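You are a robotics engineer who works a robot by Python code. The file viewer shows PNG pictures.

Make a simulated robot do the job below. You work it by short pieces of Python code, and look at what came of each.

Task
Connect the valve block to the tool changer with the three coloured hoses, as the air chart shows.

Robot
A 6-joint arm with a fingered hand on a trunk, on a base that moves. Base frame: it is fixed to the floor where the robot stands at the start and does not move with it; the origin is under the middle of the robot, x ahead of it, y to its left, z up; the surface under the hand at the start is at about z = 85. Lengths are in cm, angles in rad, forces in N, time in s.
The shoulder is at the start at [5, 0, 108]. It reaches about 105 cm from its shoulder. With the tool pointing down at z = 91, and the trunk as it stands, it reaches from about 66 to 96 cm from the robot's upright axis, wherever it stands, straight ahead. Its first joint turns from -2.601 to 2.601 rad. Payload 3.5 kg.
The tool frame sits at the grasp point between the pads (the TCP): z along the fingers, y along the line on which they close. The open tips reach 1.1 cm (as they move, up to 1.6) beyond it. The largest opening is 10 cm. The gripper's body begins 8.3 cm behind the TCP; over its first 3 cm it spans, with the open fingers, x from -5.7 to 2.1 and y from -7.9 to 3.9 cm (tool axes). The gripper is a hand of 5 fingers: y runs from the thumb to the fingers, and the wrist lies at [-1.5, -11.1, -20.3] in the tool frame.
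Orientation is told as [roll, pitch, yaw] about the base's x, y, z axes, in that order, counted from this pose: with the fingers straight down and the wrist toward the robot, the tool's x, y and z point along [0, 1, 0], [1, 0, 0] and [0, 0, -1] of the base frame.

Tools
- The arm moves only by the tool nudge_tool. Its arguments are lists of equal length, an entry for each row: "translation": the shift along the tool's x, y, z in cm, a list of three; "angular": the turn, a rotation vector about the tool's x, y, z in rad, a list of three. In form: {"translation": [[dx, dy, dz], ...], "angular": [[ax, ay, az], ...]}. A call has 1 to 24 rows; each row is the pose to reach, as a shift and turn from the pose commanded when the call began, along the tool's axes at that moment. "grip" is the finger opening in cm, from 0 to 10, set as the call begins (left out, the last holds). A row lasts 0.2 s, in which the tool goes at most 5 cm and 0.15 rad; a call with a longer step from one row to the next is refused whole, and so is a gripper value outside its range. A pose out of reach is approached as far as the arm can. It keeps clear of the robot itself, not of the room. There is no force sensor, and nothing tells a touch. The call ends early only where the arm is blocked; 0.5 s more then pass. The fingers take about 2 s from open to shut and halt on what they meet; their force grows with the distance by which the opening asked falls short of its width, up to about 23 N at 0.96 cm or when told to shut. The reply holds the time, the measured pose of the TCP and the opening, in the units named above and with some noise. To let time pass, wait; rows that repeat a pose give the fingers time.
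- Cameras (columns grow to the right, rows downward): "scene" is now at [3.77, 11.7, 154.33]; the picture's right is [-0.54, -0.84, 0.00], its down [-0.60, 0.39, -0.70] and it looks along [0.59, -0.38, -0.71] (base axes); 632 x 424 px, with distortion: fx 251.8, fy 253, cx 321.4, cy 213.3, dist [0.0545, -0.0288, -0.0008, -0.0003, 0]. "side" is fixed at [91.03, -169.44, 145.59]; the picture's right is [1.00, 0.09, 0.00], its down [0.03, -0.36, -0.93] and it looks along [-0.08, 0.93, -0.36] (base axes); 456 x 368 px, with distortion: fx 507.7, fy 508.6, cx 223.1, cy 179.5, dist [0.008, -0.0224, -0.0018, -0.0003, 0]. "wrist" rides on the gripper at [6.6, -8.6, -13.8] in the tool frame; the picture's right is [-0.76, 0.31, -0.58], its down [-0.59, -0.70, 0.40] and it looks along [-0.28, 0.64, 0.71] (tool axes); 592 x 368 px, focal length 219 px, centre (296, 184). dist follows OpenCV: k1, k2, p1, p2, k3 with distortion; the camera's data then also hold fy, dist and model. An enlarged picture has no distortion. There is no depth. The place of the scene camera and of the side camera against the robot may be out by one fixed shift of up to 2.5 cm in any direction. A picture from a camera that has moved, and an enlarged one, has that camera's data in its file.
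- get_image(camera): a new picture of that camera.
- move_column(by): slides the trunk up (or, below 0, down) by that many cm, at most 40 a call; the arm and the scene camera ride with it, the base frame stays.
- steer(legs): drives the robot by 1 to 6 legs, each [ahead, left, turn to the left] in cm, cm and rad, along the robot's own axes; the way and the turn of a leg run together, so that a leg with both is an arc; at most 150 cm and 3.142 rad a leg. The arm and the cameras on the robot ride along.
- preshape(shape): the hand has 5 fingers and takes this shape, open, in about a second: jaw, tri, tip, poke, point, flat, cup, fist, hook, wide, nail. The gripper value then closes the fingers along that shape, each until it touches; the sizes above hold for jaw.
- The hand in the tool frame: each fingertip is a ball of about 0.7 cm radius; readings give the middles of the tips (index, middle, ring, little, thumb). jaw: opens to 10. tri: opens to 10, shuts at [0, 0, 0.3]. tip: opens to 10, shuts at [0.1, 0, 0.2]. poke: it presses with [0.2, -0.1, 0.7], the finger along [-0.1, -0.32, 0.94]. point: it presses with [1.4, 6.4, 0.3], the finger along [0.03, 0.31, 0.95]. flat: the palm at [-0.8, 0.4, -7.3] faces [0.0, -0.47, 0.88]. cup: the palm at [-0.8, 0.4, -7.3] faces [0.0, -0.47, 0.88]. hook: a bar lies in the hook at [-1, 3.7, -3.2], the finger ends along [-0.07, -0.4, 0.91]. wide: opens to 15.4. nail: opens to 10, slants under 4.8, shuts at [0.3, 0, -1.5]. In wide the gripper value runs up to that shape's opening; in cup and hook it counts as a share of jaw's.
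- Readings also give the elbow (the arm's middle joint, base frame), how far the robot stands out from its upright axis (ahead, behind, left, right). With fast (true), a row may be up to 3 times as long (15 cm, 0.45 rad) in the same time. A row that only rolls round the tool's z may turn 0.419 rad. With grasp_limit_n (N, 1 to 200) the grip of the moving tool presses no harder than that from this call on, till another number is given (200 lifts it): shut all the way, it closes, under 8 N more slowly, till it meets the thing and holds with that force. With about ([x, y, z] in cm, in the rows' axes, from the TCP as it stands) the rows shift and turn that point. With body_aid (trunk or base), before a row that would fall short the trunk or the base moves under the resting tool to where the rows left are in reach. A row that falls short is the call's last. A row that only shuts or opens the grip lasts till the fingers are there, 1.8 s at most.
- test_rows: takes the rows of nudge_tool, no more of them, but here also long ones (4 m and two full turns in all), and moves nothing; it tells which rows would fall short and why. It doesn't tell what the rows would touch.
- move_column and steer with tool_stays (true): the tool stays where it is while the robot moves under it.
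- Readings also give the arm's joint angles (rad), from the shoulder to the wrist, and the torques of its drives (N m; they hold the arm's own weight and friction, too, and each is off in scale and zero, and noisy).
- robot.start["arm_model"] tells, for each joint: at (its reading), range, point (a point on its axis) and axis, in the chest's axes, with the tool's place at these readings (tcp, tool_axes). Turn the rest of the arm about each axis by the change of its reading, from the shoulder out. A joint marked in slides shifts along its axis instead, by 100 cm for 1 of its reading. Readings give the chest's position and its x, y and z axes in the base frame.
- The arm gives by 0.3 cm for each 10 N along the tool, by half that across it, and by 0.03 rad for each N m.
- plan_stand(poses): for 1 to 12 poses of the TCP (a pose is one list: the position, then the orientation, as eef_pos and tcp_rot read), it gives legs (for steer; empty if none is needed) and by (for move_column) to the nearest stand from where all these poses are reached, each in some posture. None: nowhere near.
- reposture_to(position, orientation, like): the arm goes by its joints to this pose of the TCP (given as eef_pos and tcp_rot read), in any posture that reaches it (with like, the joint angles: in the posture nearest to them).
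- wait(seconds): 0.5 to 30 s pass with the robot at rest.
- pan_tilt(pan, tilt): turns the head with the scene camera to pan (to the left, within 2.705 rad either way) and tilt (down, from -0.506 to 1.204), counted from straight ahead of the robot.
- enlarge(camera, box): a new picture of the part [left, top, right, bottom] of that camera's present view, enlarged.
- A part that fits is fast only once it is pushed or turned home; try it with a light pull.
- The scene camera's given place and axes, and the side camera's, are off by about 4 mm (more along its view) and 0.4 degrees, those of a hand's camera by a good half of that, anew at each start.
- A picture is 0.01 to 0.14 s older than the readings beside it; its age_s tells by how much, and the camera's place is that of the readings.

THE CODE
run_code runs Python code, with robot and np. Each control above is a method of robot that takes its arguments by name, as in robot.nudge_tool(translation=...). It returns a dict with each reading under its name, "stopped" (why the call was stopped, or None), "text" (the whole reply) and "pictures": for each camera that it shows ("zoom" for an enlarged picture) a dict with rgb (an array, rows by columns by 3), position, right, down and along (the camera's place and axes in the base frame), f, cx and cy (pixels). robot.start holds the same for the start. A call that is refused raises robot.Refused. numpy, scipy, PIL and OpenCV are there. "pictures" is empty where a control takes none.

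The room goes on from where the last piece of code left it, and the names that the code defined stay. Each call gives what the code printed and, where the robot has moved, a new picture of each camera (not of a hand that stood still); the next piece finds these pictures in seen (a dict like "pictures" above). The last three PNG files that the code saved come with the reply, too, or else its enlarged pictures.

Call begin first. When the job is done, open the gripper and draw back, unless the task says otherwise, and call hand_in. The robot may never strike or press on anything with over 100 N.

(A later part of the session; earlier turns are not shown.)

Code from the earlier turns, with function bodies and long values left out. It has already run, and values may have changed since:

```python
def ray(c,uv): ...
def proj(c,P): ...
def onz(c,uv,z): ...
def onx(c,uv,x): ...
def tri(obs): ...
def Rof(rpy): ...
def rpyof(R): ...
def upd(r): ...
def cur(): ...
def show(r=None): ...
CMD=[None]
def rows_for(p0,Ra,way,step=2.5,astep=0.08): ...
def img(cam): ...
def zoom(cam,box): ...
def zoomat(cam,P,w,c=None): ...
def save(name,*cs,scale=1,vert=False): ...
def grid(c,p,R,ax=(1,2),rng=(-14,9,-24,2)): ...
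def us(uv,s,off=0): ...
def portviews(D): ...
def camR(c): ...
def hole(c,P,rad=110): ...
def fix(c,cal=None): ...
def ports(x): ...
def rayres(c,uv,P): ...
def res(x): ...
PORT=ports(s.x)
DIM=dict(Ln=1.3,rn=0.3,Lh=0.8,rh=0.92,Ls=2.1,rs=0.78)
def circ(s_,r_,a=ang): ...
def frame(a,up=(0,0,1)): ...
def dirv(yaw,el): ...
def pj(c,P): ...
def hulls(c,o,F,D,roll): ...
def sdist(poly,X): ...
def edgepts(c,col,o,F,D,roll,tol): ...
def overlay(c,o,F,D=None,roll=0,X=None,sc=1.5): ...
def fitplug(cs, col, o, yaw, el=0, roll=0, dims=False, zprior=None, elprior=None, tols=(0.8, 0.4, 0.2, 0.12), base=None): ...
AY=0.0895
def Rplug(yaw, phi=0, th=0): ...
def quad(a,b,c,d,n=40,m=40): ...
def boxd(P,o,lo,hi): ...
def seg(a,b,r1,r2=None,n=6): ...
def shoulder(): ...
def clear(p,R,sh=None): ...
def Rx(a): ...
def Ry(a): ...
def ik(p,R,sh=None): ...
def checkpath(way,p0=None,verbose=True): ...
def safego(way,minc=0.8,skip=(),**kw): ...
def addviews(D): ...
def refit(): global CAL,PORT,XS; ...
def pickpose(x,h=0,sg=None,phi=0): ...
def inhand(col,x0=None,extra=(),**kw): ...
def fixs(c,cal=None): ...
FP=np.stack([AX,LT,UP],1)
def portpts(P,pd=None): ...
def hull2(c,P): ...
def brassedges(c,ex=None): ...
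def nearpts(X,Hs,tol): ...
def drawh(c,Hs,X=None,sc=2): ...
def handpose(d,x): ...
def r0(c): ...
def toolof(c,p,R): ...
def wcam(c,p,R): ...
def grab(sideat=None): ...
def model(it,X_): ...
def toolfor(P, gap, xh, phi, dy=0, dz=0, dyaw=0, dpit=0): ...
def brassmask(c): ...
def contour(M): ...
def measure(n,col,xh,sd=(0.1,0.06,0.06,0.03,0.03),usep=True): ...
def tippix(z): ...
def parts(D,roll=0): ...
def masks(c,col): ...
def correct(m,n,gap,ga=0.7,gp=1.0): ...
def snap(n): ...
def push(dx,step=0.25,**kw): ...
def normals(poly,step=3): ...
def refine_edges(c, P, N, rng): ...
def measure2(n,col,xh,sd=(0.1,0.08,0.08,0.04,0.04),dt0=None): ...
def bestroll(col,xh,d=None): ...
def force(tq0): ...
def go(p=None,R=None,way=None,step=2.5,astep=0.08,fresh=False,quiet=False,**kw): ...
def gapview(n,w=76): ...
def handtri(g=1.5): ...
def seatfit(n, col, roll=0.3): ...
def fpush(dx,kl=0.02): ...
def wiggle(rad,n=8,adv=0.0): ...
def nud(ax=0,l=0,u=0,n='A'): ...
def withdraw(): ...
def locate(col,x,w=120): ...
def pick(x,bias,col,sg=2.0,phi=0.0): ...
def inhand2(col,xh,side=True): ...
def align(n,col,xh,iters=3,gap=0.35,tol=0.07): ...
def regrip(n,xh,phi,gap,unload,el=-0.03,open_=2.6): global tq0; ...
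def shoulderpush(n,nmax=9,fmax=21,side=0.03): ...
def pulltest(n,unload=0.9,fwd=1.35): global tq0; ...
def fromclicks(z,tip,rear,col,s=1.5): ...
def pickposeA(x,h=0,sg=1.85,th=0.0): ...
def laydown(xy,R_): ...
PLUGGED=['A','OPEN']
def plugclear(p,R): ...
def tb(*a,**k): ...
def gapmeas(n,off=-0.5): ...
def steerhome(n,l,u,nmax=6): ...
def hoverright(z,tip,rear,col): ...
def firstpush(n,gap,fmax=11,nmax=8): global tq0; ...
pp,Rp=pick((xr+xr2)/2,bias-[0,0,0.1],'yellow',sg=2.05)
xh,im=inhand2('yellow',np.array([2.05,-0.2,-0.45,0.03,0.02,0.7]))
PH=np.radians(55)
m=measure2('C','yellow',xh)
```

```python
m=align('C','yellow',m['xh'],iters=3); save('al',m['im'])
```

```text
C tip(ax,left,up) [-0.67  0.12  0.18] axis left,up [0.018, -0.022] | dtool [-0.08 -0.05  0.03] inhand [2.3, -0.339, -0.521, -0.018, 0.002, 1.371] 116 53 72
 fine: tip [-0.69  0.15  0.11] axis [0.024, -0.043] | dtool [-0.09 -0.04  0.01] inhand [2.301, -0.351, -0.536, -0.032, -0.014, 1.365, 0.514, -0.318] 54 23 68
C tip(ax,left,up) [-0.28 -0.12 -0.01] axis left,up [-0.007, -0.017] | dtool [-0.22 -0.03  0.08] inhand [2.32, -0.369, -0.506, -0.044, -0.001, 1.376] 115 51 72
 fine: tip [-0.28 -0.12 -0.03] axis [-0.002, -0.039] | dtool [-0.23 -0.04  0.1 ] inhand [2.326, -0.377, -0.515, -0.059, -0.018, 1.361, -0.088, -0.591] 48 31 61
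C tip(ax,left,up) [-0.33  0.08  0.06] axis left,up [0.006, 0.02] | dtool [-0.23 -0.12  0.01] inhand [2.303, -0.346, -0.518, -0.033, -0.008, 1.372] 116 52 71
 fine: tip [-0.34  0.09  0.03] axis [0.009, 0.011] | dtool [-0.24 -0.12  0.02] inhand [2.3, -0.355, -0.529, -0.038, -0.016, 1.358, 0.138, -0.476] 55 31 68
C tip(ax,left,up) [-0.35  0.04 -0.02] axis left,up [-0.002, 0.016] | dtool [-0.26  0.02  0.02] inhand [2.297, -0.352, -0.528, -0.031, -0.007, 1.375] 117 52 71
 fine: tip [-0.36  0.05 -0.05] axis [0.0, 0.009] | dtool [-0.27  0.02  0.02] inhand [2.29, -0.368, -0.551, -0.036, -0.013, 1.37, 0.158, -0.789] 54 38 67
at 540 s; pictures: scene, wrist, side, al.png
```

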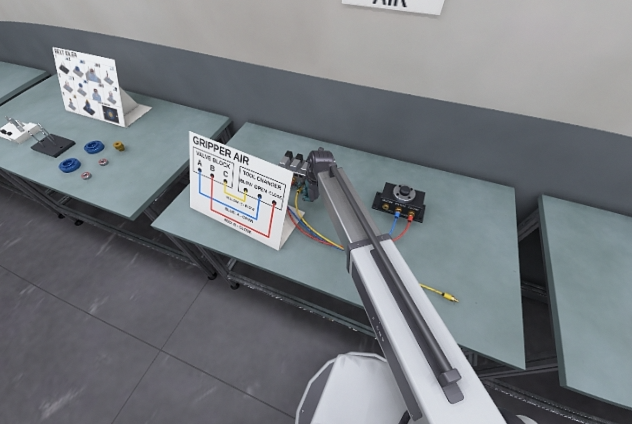

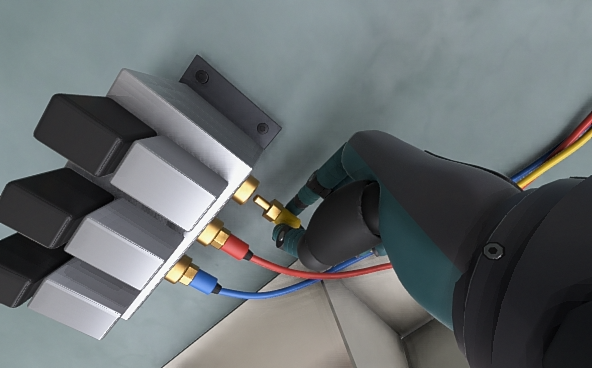

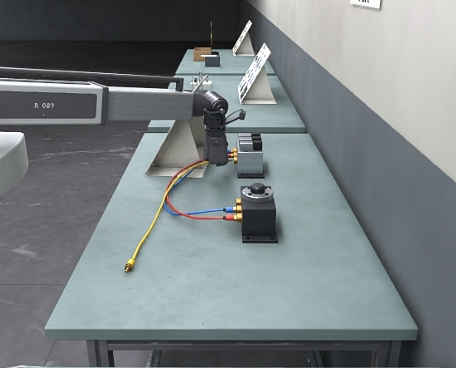

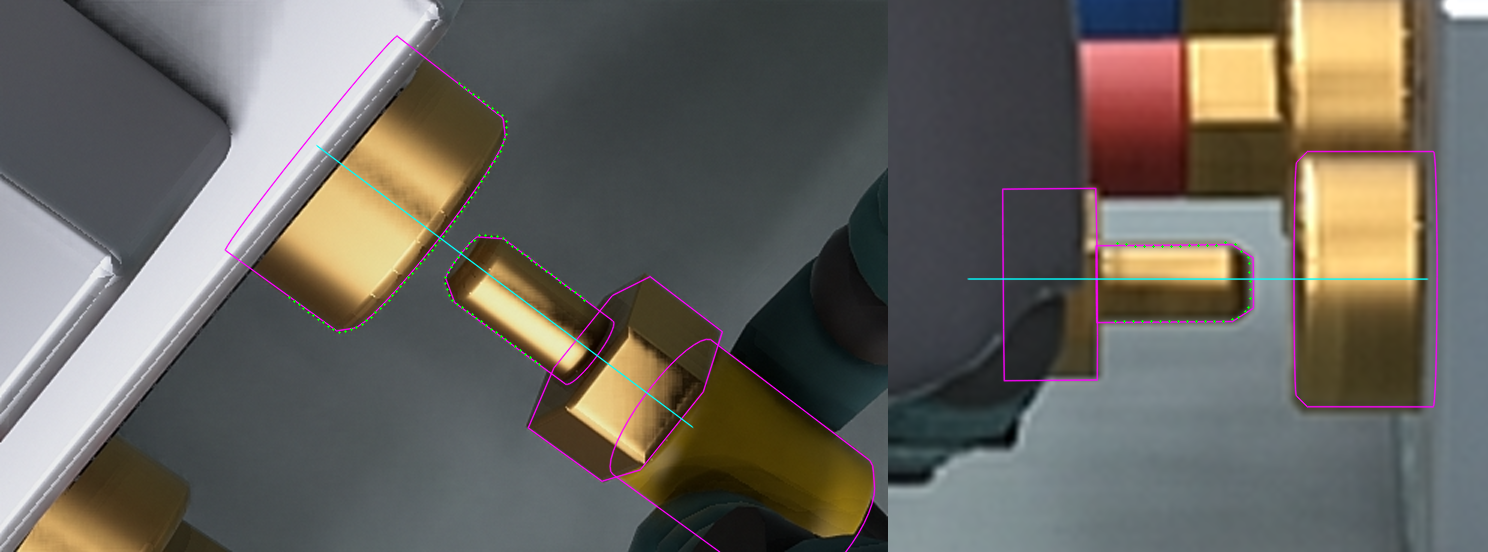

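```python
go(CMD[0][0]+FP@np.array([0,-0.02,0.03]),CMD[0][1],quiet=True)
ims,ok=firstpush('C',-m['e'][0],fmax=8.5,nmax=5); print(ok); save('fp',*ims[-3:],vert=True)
```

```text
F [-0.6 -0.   1.1] tcp [ 76.94 -16.78  89.85] tips [0.37, 1.33, 0.33] [0.17, -1.06, 0.33] gap [0.09, 1.19, 1.57]
F [1.1 0.  0.5] tcp [ 77.08 -16.65  89.87] tips [0.37, 1.33, 0.33] [0.17, -1.06, 0.33] gap [0.09, 1.09, 1.47]
F [3.3 1.1 1.7] tcp [ 77.21 -16.77  89.82] tips [0.34, 1.34, 0.37] [0.17, -1.06, 0.33] gap [0.09, 1.01, 1.31]
F [5.4 1.2 1.9] tcp [ 77.34 -16.78  89.97] tips [0.09, 1.36, 0.22] [0.17, -1.06, 0.33] gap [0.09, 0.93, 1.23]
F [4.6 0.9 1.8] tcp [ 77.54 -16.73  89.89] tips [0.09, 1.36, 0.22] [0.17, -1.06, 0.33] gap [0.09, 0.67, 0.95]
F [7.6 1.  2. ] tcp [ 77.61 -16.83  89.94] tips [0.09, 1.36, 0.22] [0.04, -1.07, 0.29] gap [0.09, 0.57, 0.75]
True
at 545 s; pictures: scene, wrist, side, fp.png
```

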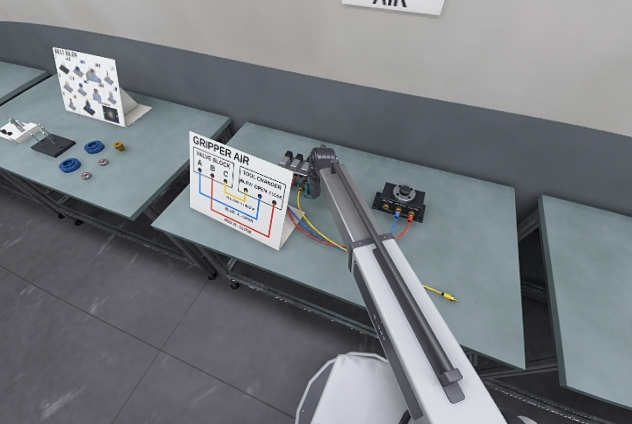

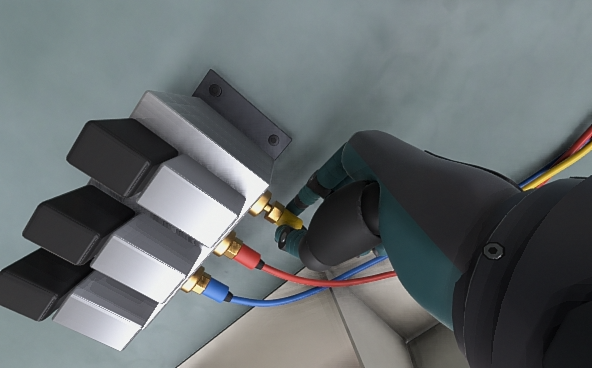

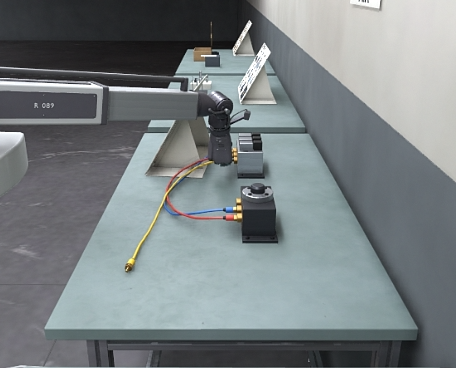

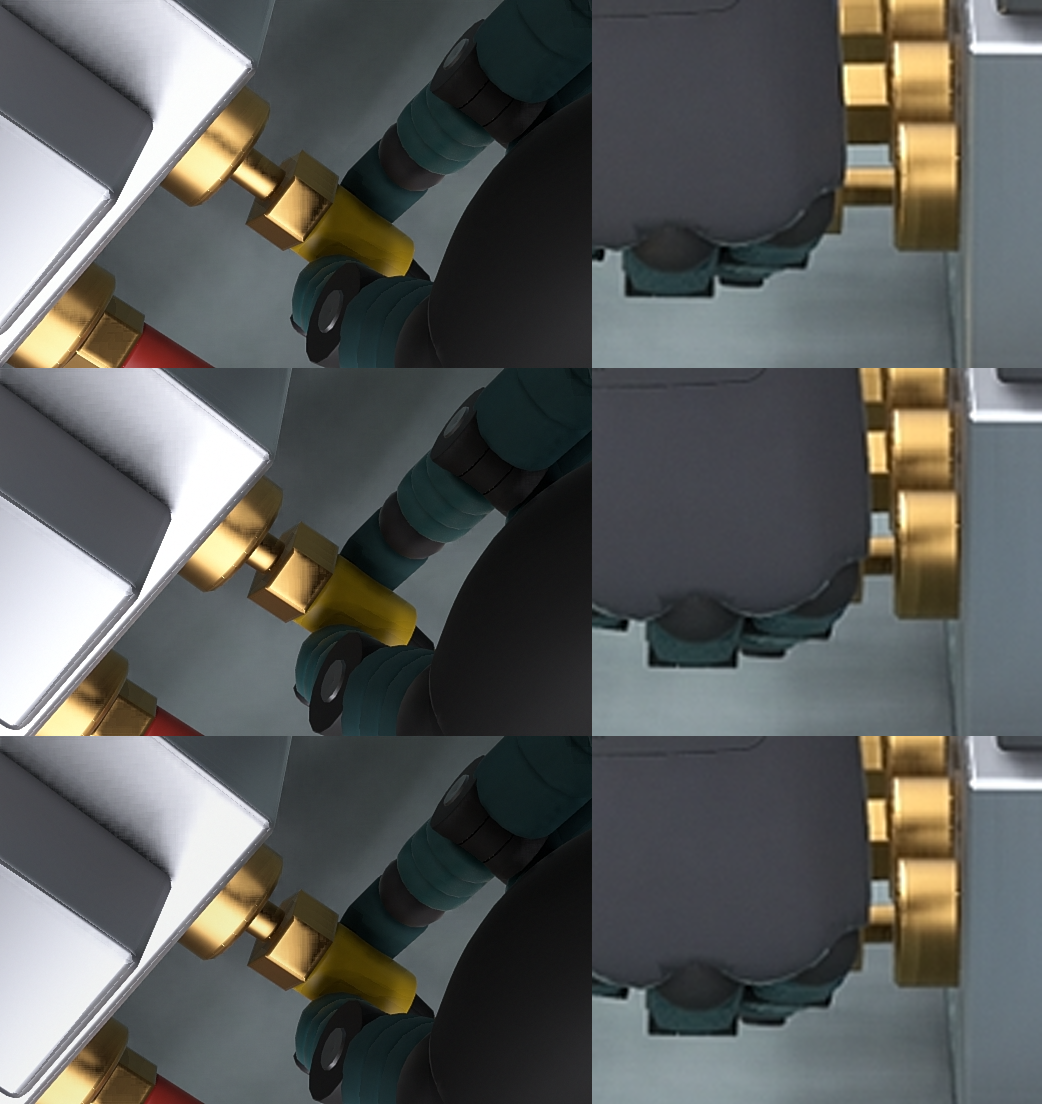

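```python
f=nud(0.12,0,0,'C')
regrip('C',m['xh'],PH,0.5,0.5,open_=2.7)
seatfit.gap=0.5
im=seatfit('C','yellow',1.37); save('rg',snap('C'),im,vert=True); print(gapmeas('C'))
```

```text
F [9.6 1.3 2.4] tcp [ 77.72 -16.74  89.92] tips [0.09, 1.36, 0.22] [0.15, -1.01, 0.29] gap [0.09, 0.57, 0.69]
F [0.9 1.1 1.5] tcp [ 77.64 -16.89  89.96] tips [0.3, 1.3, 0.3] [0.36, -1.06, 0.31] gap [0.09, 0.51, 0.87]
off [-0.   -0.   -0.55]
{'h-chart': 3.77, 'table': 2.07, 'vb': 4.02, 'tc': 21.22, 'ports': 3.19, 'beam': 4.69, 'wall': 30.04} 
 L,el,q5,q6,q7 min [73.05 -0.16  0.25 -1.2   2.19] max [73.05 -0.16  0.25 -1.2   2.19]
t 548.6 pos [77.53, -9.79, 89.54] rot [0.037, 0.965, -1.476] gap 2.57 q [-0.744, 1.412, 0.0, 0.25, 0.253, -1.201, 2.183] stop None
seat fit [-0.2   0.02  0.03  0.62  1.28  0.04  0.01] hex front in tool [3.53 0.01 0.25] axis in tool [0.998, -0.025, 0.058] grip pt [1.69 0.05 0.15]
[0.11, 0.51]
at 550 s; pictures: scene, wrist, side, rg.png
```

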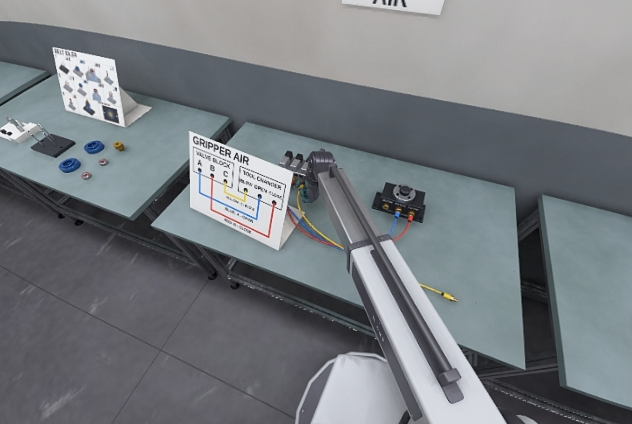

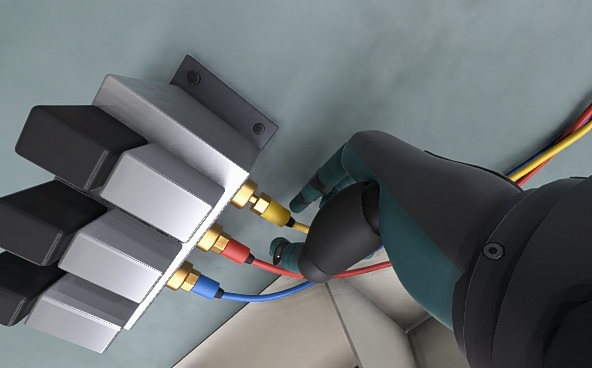

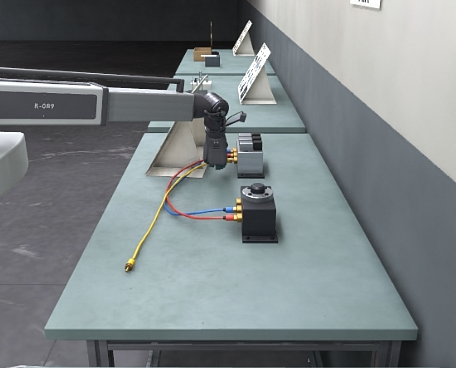

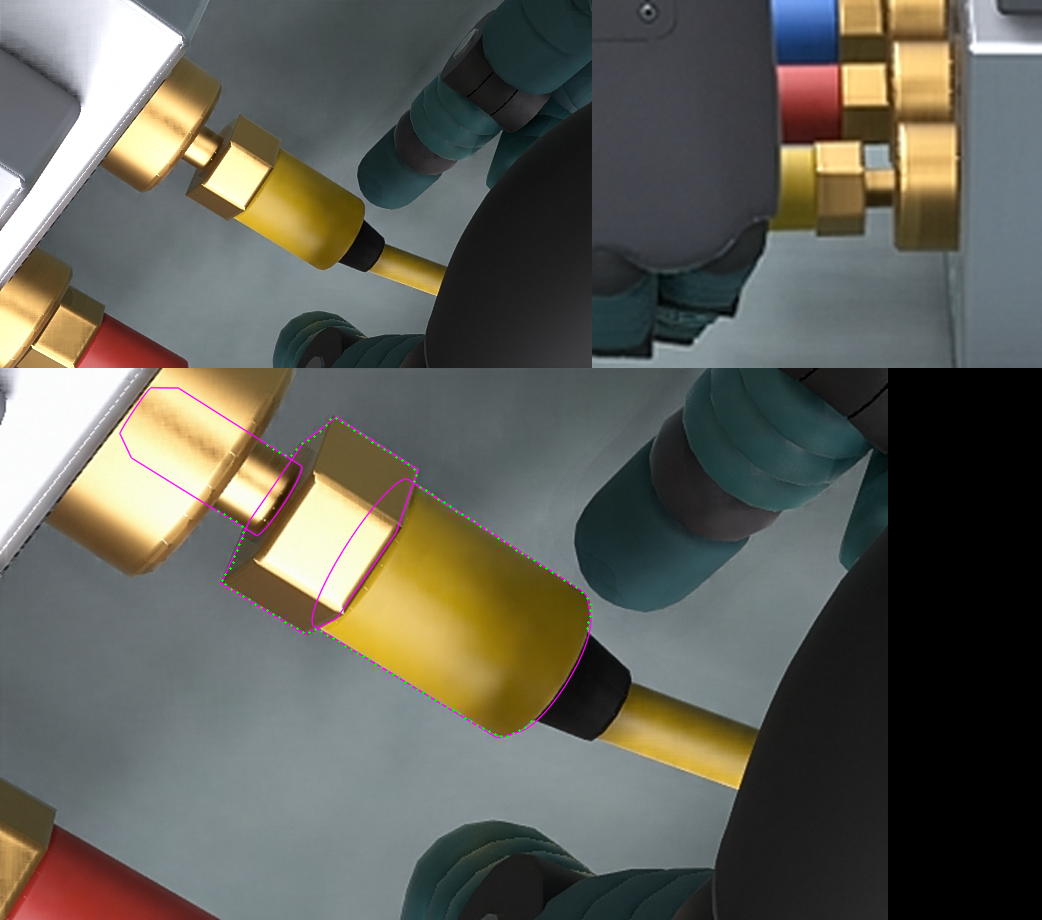

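```python
ims=shoulderpush('C',nmax=8,fmax=18,side=0.05); save('sp',*ims[-3:],vert=True)
```

```text
F [ 1.09 -1.77 -1.01] [0.07, 1.07, 0.25] [0.0, -0.87, 0.12]
F [ 4.7 -1.2 -1.8] tcp [ 76.36 -16.4   89.42] tips [0.24, 1.06, 0.21] [0.01, -0.71, 0.13] gap [0.11, 0.47]
F [ 6.7 -0.6  0. ] tcp [ 76.32 -16.49  89.53] tips [0.07, 1.22, 0.28] [-0.04, -0.72, 0.18] gap [0.11, 0.47]
F [11.5 -0.2  1.4] tcp [ 76.46 -16.55  89.68] tips [0.07, 1.22, 0.28] [-0.12, -0.57, 0.05] gap [0.09, 0.47]
F [14.6  0.2  1.9] tcp [ 76.46 -16.32  89.75] tips [0.06, 1.33, 0.34] [-0.24, -0.66, 0.12] gap [0.11, 0.47]
F [18.4  0.5  0.7] tcp [ 76.57 -16.41  89.54] tips [0.06, 1.33, 0.34] [-0.24, -0.66, 0.12] gap [0.11, 0.45]
at 555 s; pictures: scene, wrist, side, sp.png
```

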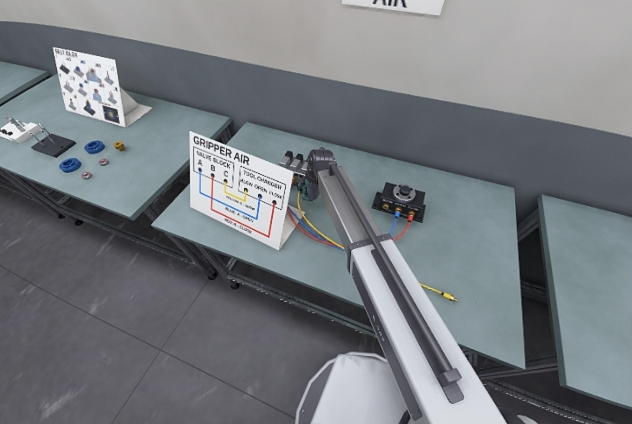

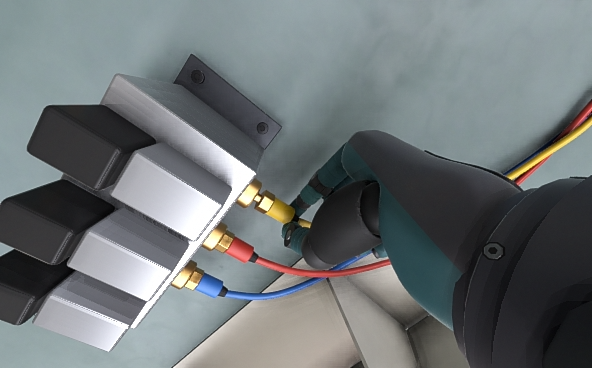

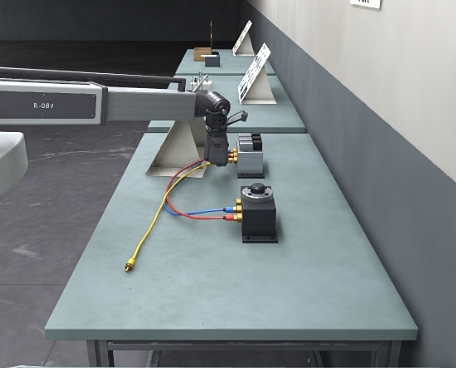

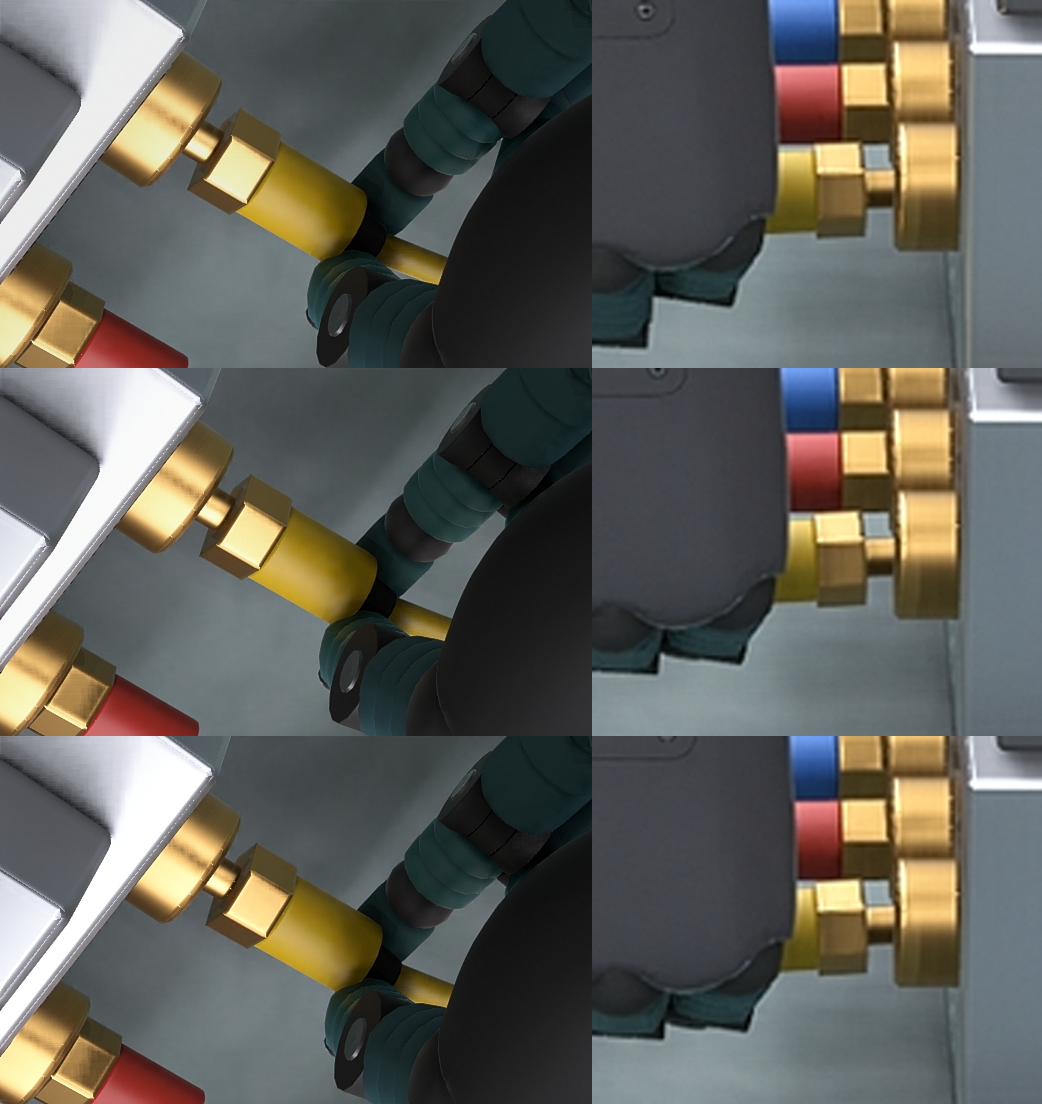

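```python
ims=steerhome('C',0.02,0.075); save('sh',*ims[-3:],vert=True)
```

```text
F [16.2  1.   3. ] tcp [ 76.57 -16.4   89.58] tips [0.06, 1.33, 0.34] [-0.09, -0.47, 0.08] gap [0.09, 0.43]
F [16.5  0.8  2.9] tcp [ 76.57 -16.4   89.58] tips [0.06, 1.33, 0.34] [-0.09, -0.47, 0.08] gap [0.09, 0.45]
F [16.   1.2  3. ] tcp [ 76.55 -16.37  89.75] tips [0.06, 1.33, 0.34] [-0.09, -0.47, 0.08] gap [0.09, 0.43]
F [14.6  1.1  3.6] tcp [ 76.61 -16.39  89.87] tips [0.06, 1.45, 0.32] [-0.09, -0.47, 0.08] gap [0.09, 0.39]
F [14.5  1.1  3.3] tcp [ 76.6  -16.39  89.87] tips [0.06, 1.45, 0.32] [-0.09, -0.47, 0.08] gap [0.09, 0.39]
F [14.6  1.3  3.9] tcp [ 76.68 -16.31  89.99] tips [0.06, 1.45, 0.32] [-0.09, -0.47, 0.08] gap [0.09, 0.39]
at 558 s; pictures: scene, wrist, side, sh.png
```

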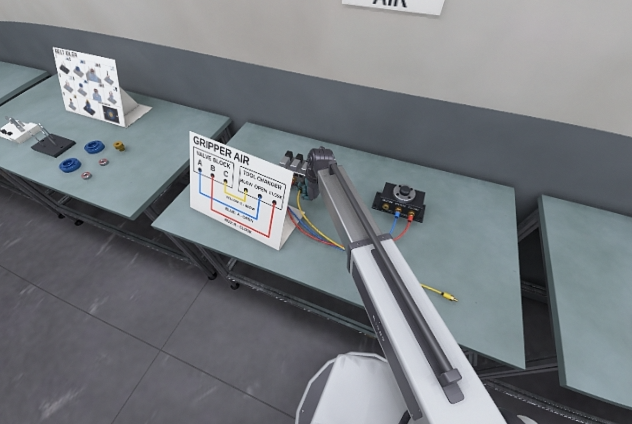

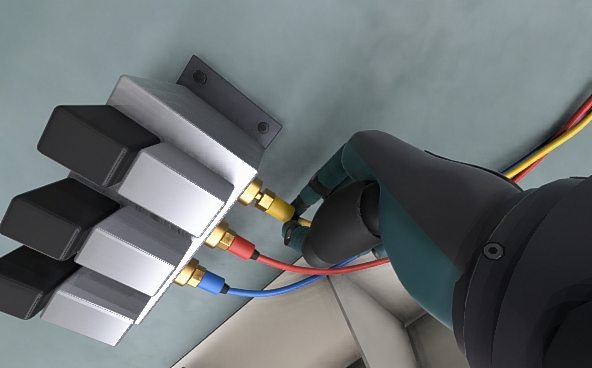

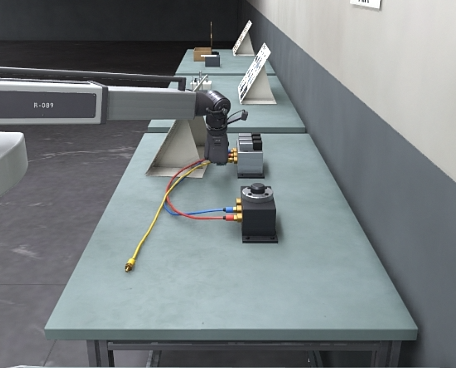

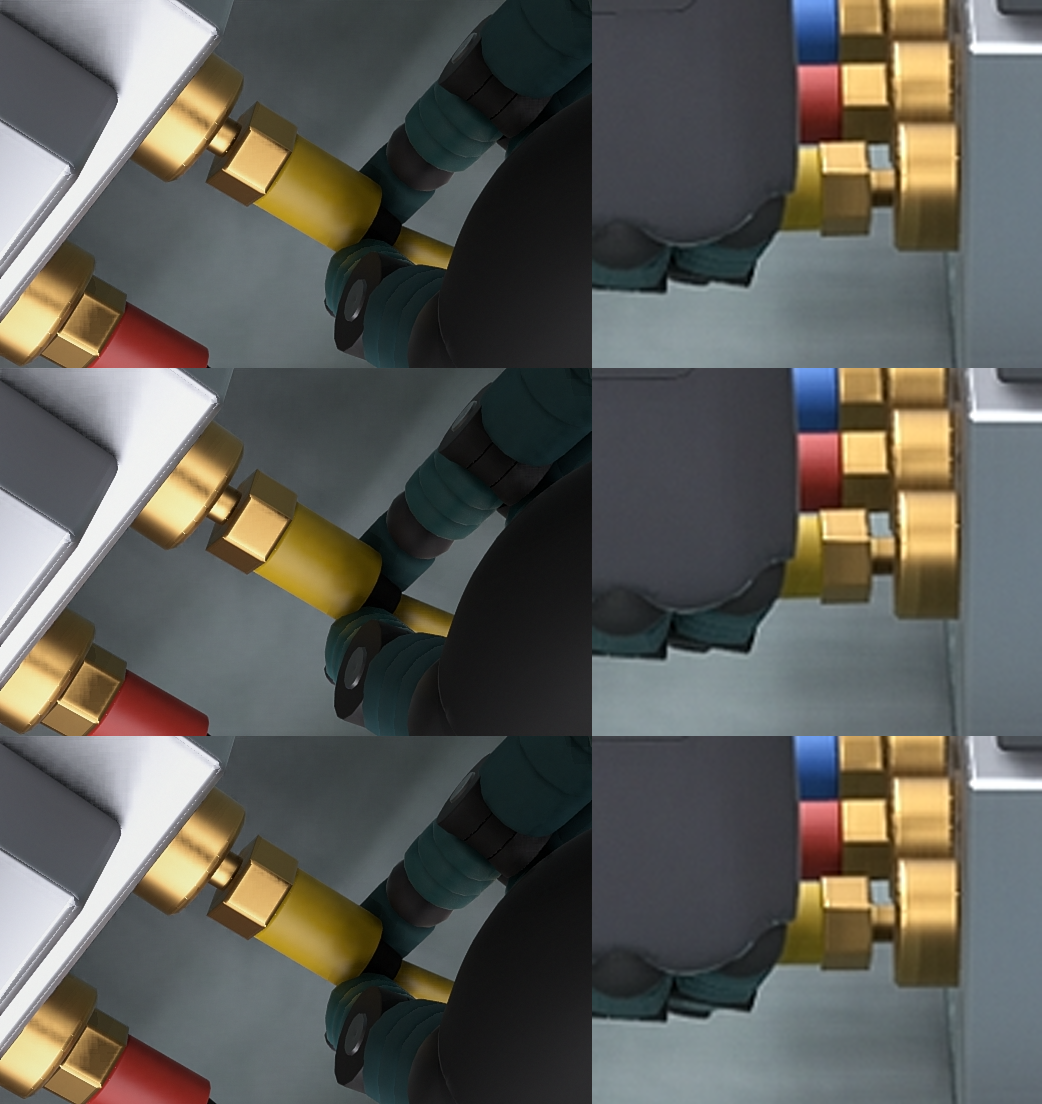

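```python
seatfit.gap=0.4
im=seatfit('C','yellow',1.3)
ims=[]
for i in range(5):
    f=nud(0.14,0,0.01,'C')
    if f[0]>21: break
save('sh',snap('C'),im,vert=True)
```

```text
seat fit [-0.21 -0.04  0.04  0.47  1.29  0.05  0.01] hex front in tool [3.35 0.52 0.28] axis in tool [0.997, -0.04, 0.062] grip pt [1.5  0.6  0.16]
F [16.6  2.   3.7] tcp [ 76.72 -16.29  90.  ] tips [0.06, 1.45, 0.32] [-0.16, -0.43, 0.11] gap [0.09, 0.35]
F [13.9  0.8  3.9] tcp [ 76.96 -16.27  90.03] tips [0.06, 1.45, 0.32] [-0.16, -0.43, 0.11] gap [1.87]
F [15.3  0.2  3.8] tcp [ 77.03 -16.31  90.04] tips [0.06, 1.45, 0.32] [-0.16, -0.43, 0.11] gap [1.79]
F [17.9  0.2  4. ] tcp [ 77.05 -16.31  90.04] tips [0.15, 1.54, 0.33] [-0.16, -0.43, 0.11] gap [1.73]
F [20.7  1.4  3.5] tcp [ 77.17 -16.39  90.  ] tips [0.15, 1.54, 0.33] [-0.17, -0.4, 0.22] gap [1.67]
at 560 s; pictures: scene, wrist, side, sh.png
```

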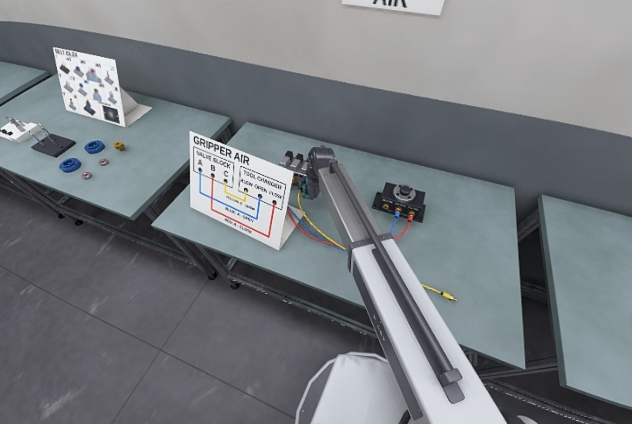

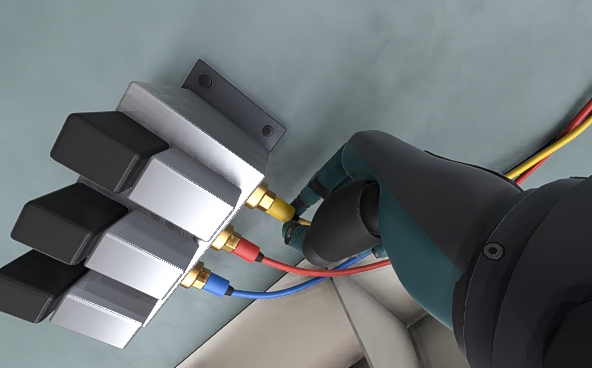

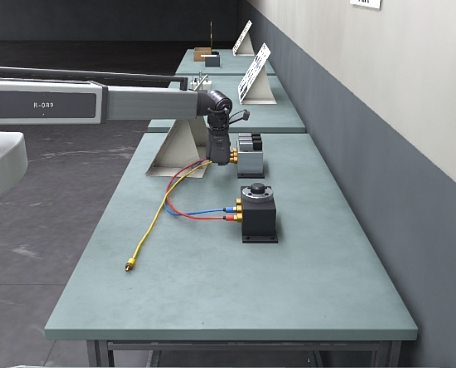

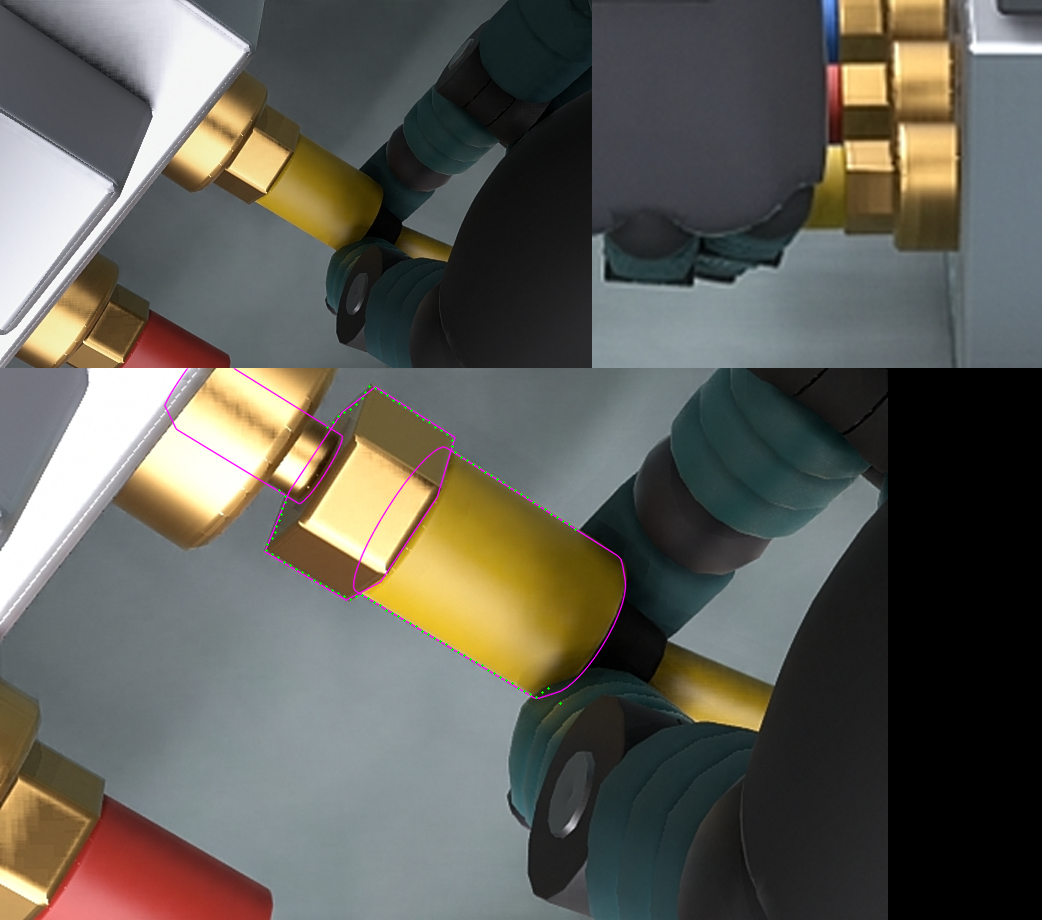

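```python
f=nud(0.14,0,-0.03,'C'); a=snap('C')
nud(-1.0,-0.03,-0.15,'C'); go(grip=2.6,grasp_limit_n=200,quiet=True); b=snap('C')
withdraw(); PLUGGED.append('C')
save('sh',a,b,vert=True); save('gv',gapview('C'))
```

```text
F [22.9  1.9  4.1] tcp [ 77.22 -16.35  89.99] tips [0.15, 1.54, 0.33] [-0.32, -0.38, 0.13] gap [1.61]
F [ 4.  -1.2  1.1] tcp [ 76.9  -16.26  89.91] tips [0.22, 1.36, 0.33] [-0.08, -0.5, 0.2] gap [1.85]
{'h-chart': 4.7, 'table': 3.46, 'vb': 3.49, 'tc': 5.56, 'ports': 2.64, 'beam': 5.7, 'wall': 29.33} 
 L,el,q5,q6,q7 min [61.68 -0.15  0.25 -1.4   1.93] max [72.76 -0.04  0.29 -1.22  2.18]
t 567.0 pos [80.07, -31.44, 99.23] rot [0.031, 0.964, -1.48] gap 2.53 q [-0.452, 1.543, 0.0, 0.138, 0.291, -1.408, 1.93] stop None
at 567 s; pictures: scene, wrist, side, sh.png, gv.png
```

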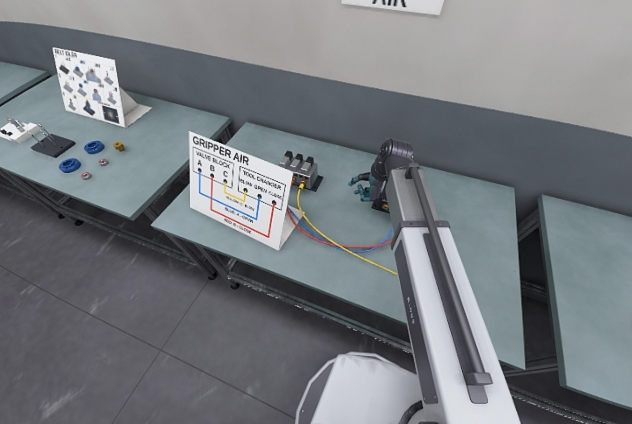

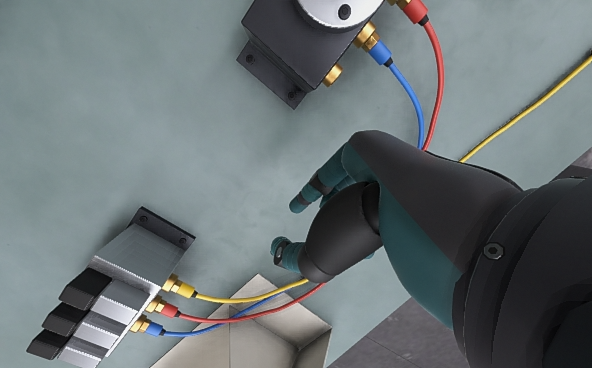

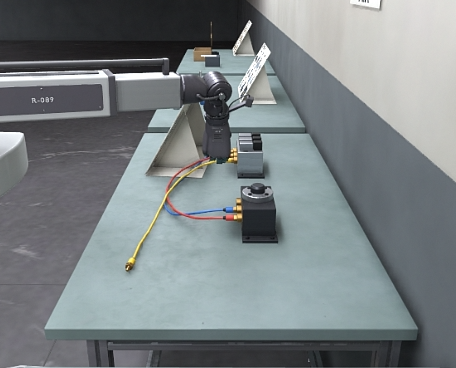

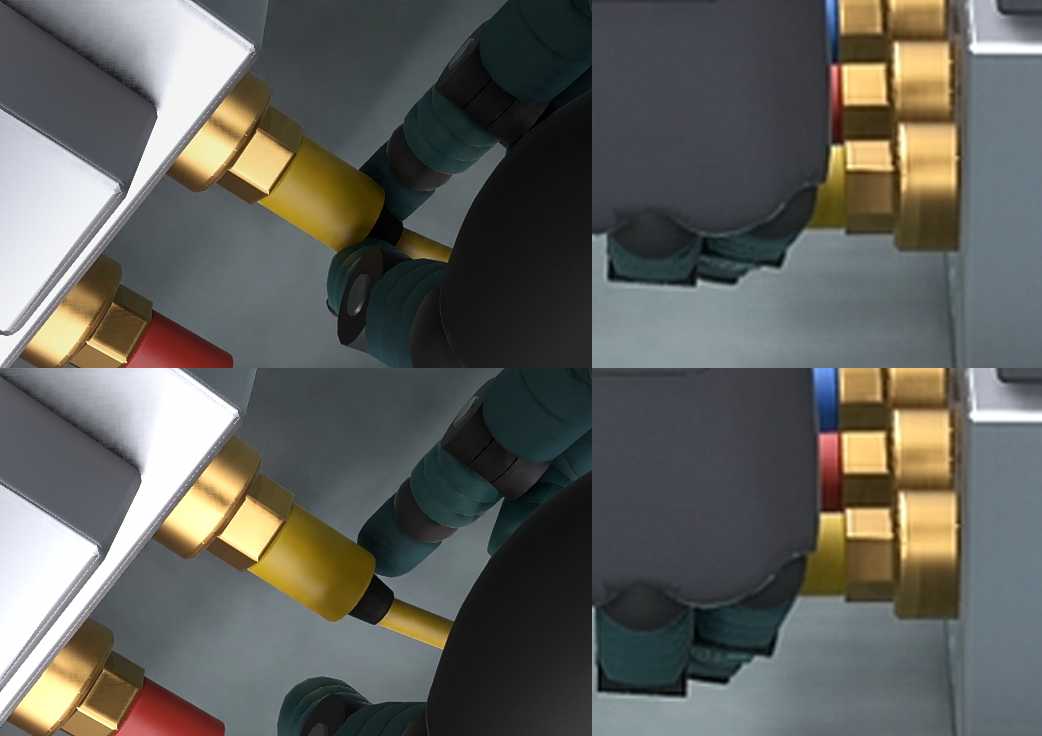

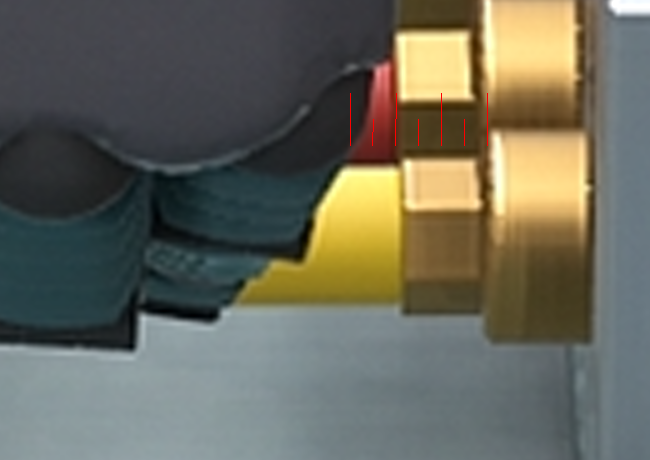

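```python
safego([(np.array([82,-38,105.]),Rplug(0.4,0.6)),(np.array([90,-54,108.]),Rplug(1.3,0))],step=3,astep=0.1)
r=upd(robot.steer(legs=[[-2.5,30,0]],tool_stays=True)); CMD[0]=None; print(r['stopped'],r['text'][:600])
upd(robot.pan_tilt(pan=-0.2,tilt=0.95))
z=fixs(zoom('side',[90,210,190,290])); save('zs',z,scale=2)
```

```text
{'h-chart': 20.64, 'table': 12.54, 'vb': 19.76, 'tc': 5.67, 'ports': 9.0, 'beam': 24.74, 'wall': 26.45} 
 L,el,q5,q6,q7 min [58.12 -0.02 -0.36 -1.67  0.62] max [64.84  0.12  0.25 -1.14  1.91]
t 570.7 pos [89.97, -54.03, 108.36] rot [0.001, 0.002, -0.268] gap 2.53 q [-0.286, 1.691, 0.0, 0.103, -0.354, -1.148, 0.614] stop None
None t: 577.4
eef_pos: [89.95, -53.83, 108.45]
tcp_rot: [0.002, 0.002, -0.268]
finger_gap: 2.53
shape: tip
fingertips: [[0.02, 2.01, 0.42], [-0.9, -1.2, -3.22], [-2.35, -1.68, -4.13], [-3.31, -1.59, -4.89], [0.02, -2.18, 0.37]]
joint angles: [0.232, 1.688, 0.0, 0.12, -0.026, -1.045, 0.049]
joint torques: [2.37, 18.74, -0.25, 2.9, -0.33, 1.0, -0.06]
elbow: [69.17, -50.21, 127.53]
trunk travel left (down, up): [-71.3, -0.3]
robot x, y, heading: [16.08, -39.25, 0.006]
stands out: [78.2, 34.0, 31.3, 31.4]
chest position: [15.89, -38.94, 121.66]
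chest axes: [[1.0, 0.0052, 0.0006], [-0.0052, 1.0, -0.0003
at 579 s; pictures: scene, wrist, side, zs.png
```

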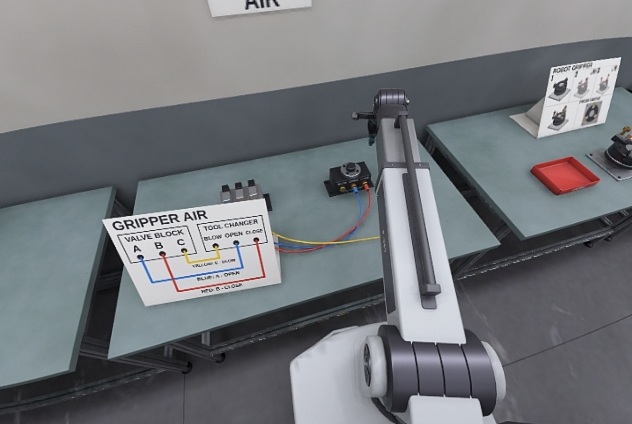

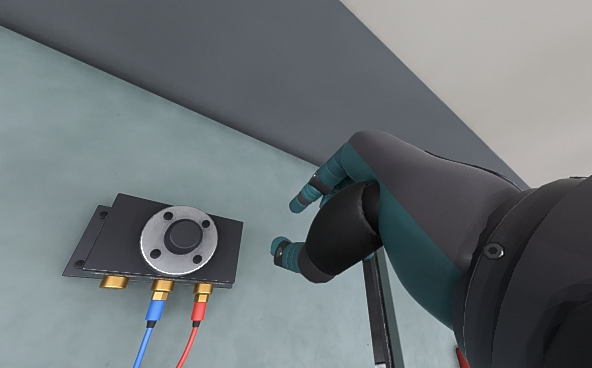

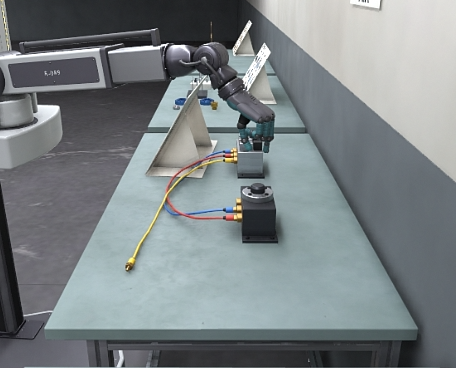

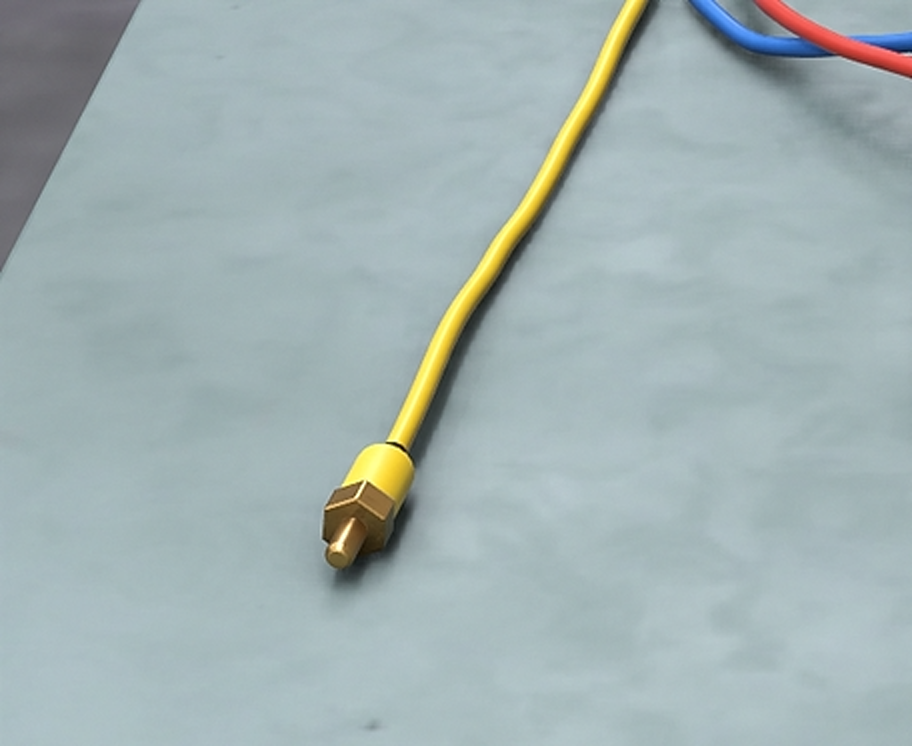

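```python
xr2,im,bias=hoverright(z,(337,556),(395,452),'yellow'); print(xr2,bias); save('loc',im)
```

```text
[ 62.39 -72.7   85.78  -1.59   0.     0.3 ]
{'h-chart': 31.97, 'table': 3.73, 'vb': 40.64, 'tc': 9.12, 'ports': 9.0, 'beam': 28.9, 'wall': 27.16} 
 L,el,q5,q6,q7 min [54.24 -0.19 -0.47 -1.9   0.11] max [60.69  0.12 -0.06 -1.05  2.62]
t 587.2 pos [62.45, -70.41, 89.75] rot [0.021, 0.049, 3.121] gap 2.83 q [0.525, 1.386, 0.0, 0.127, -0.305, -1.901, 2.625] stop None
fit [62.389, -72.873, 85.79, -1.584, 0.0, 0.325] med res cm 0.004 [154]
[ 62.39 -72.87  85.79  -1.58   0.     0.33] [0.14 0.31 0.12]
at 587 s; pictures: scene, wrist, side, loc.png
```

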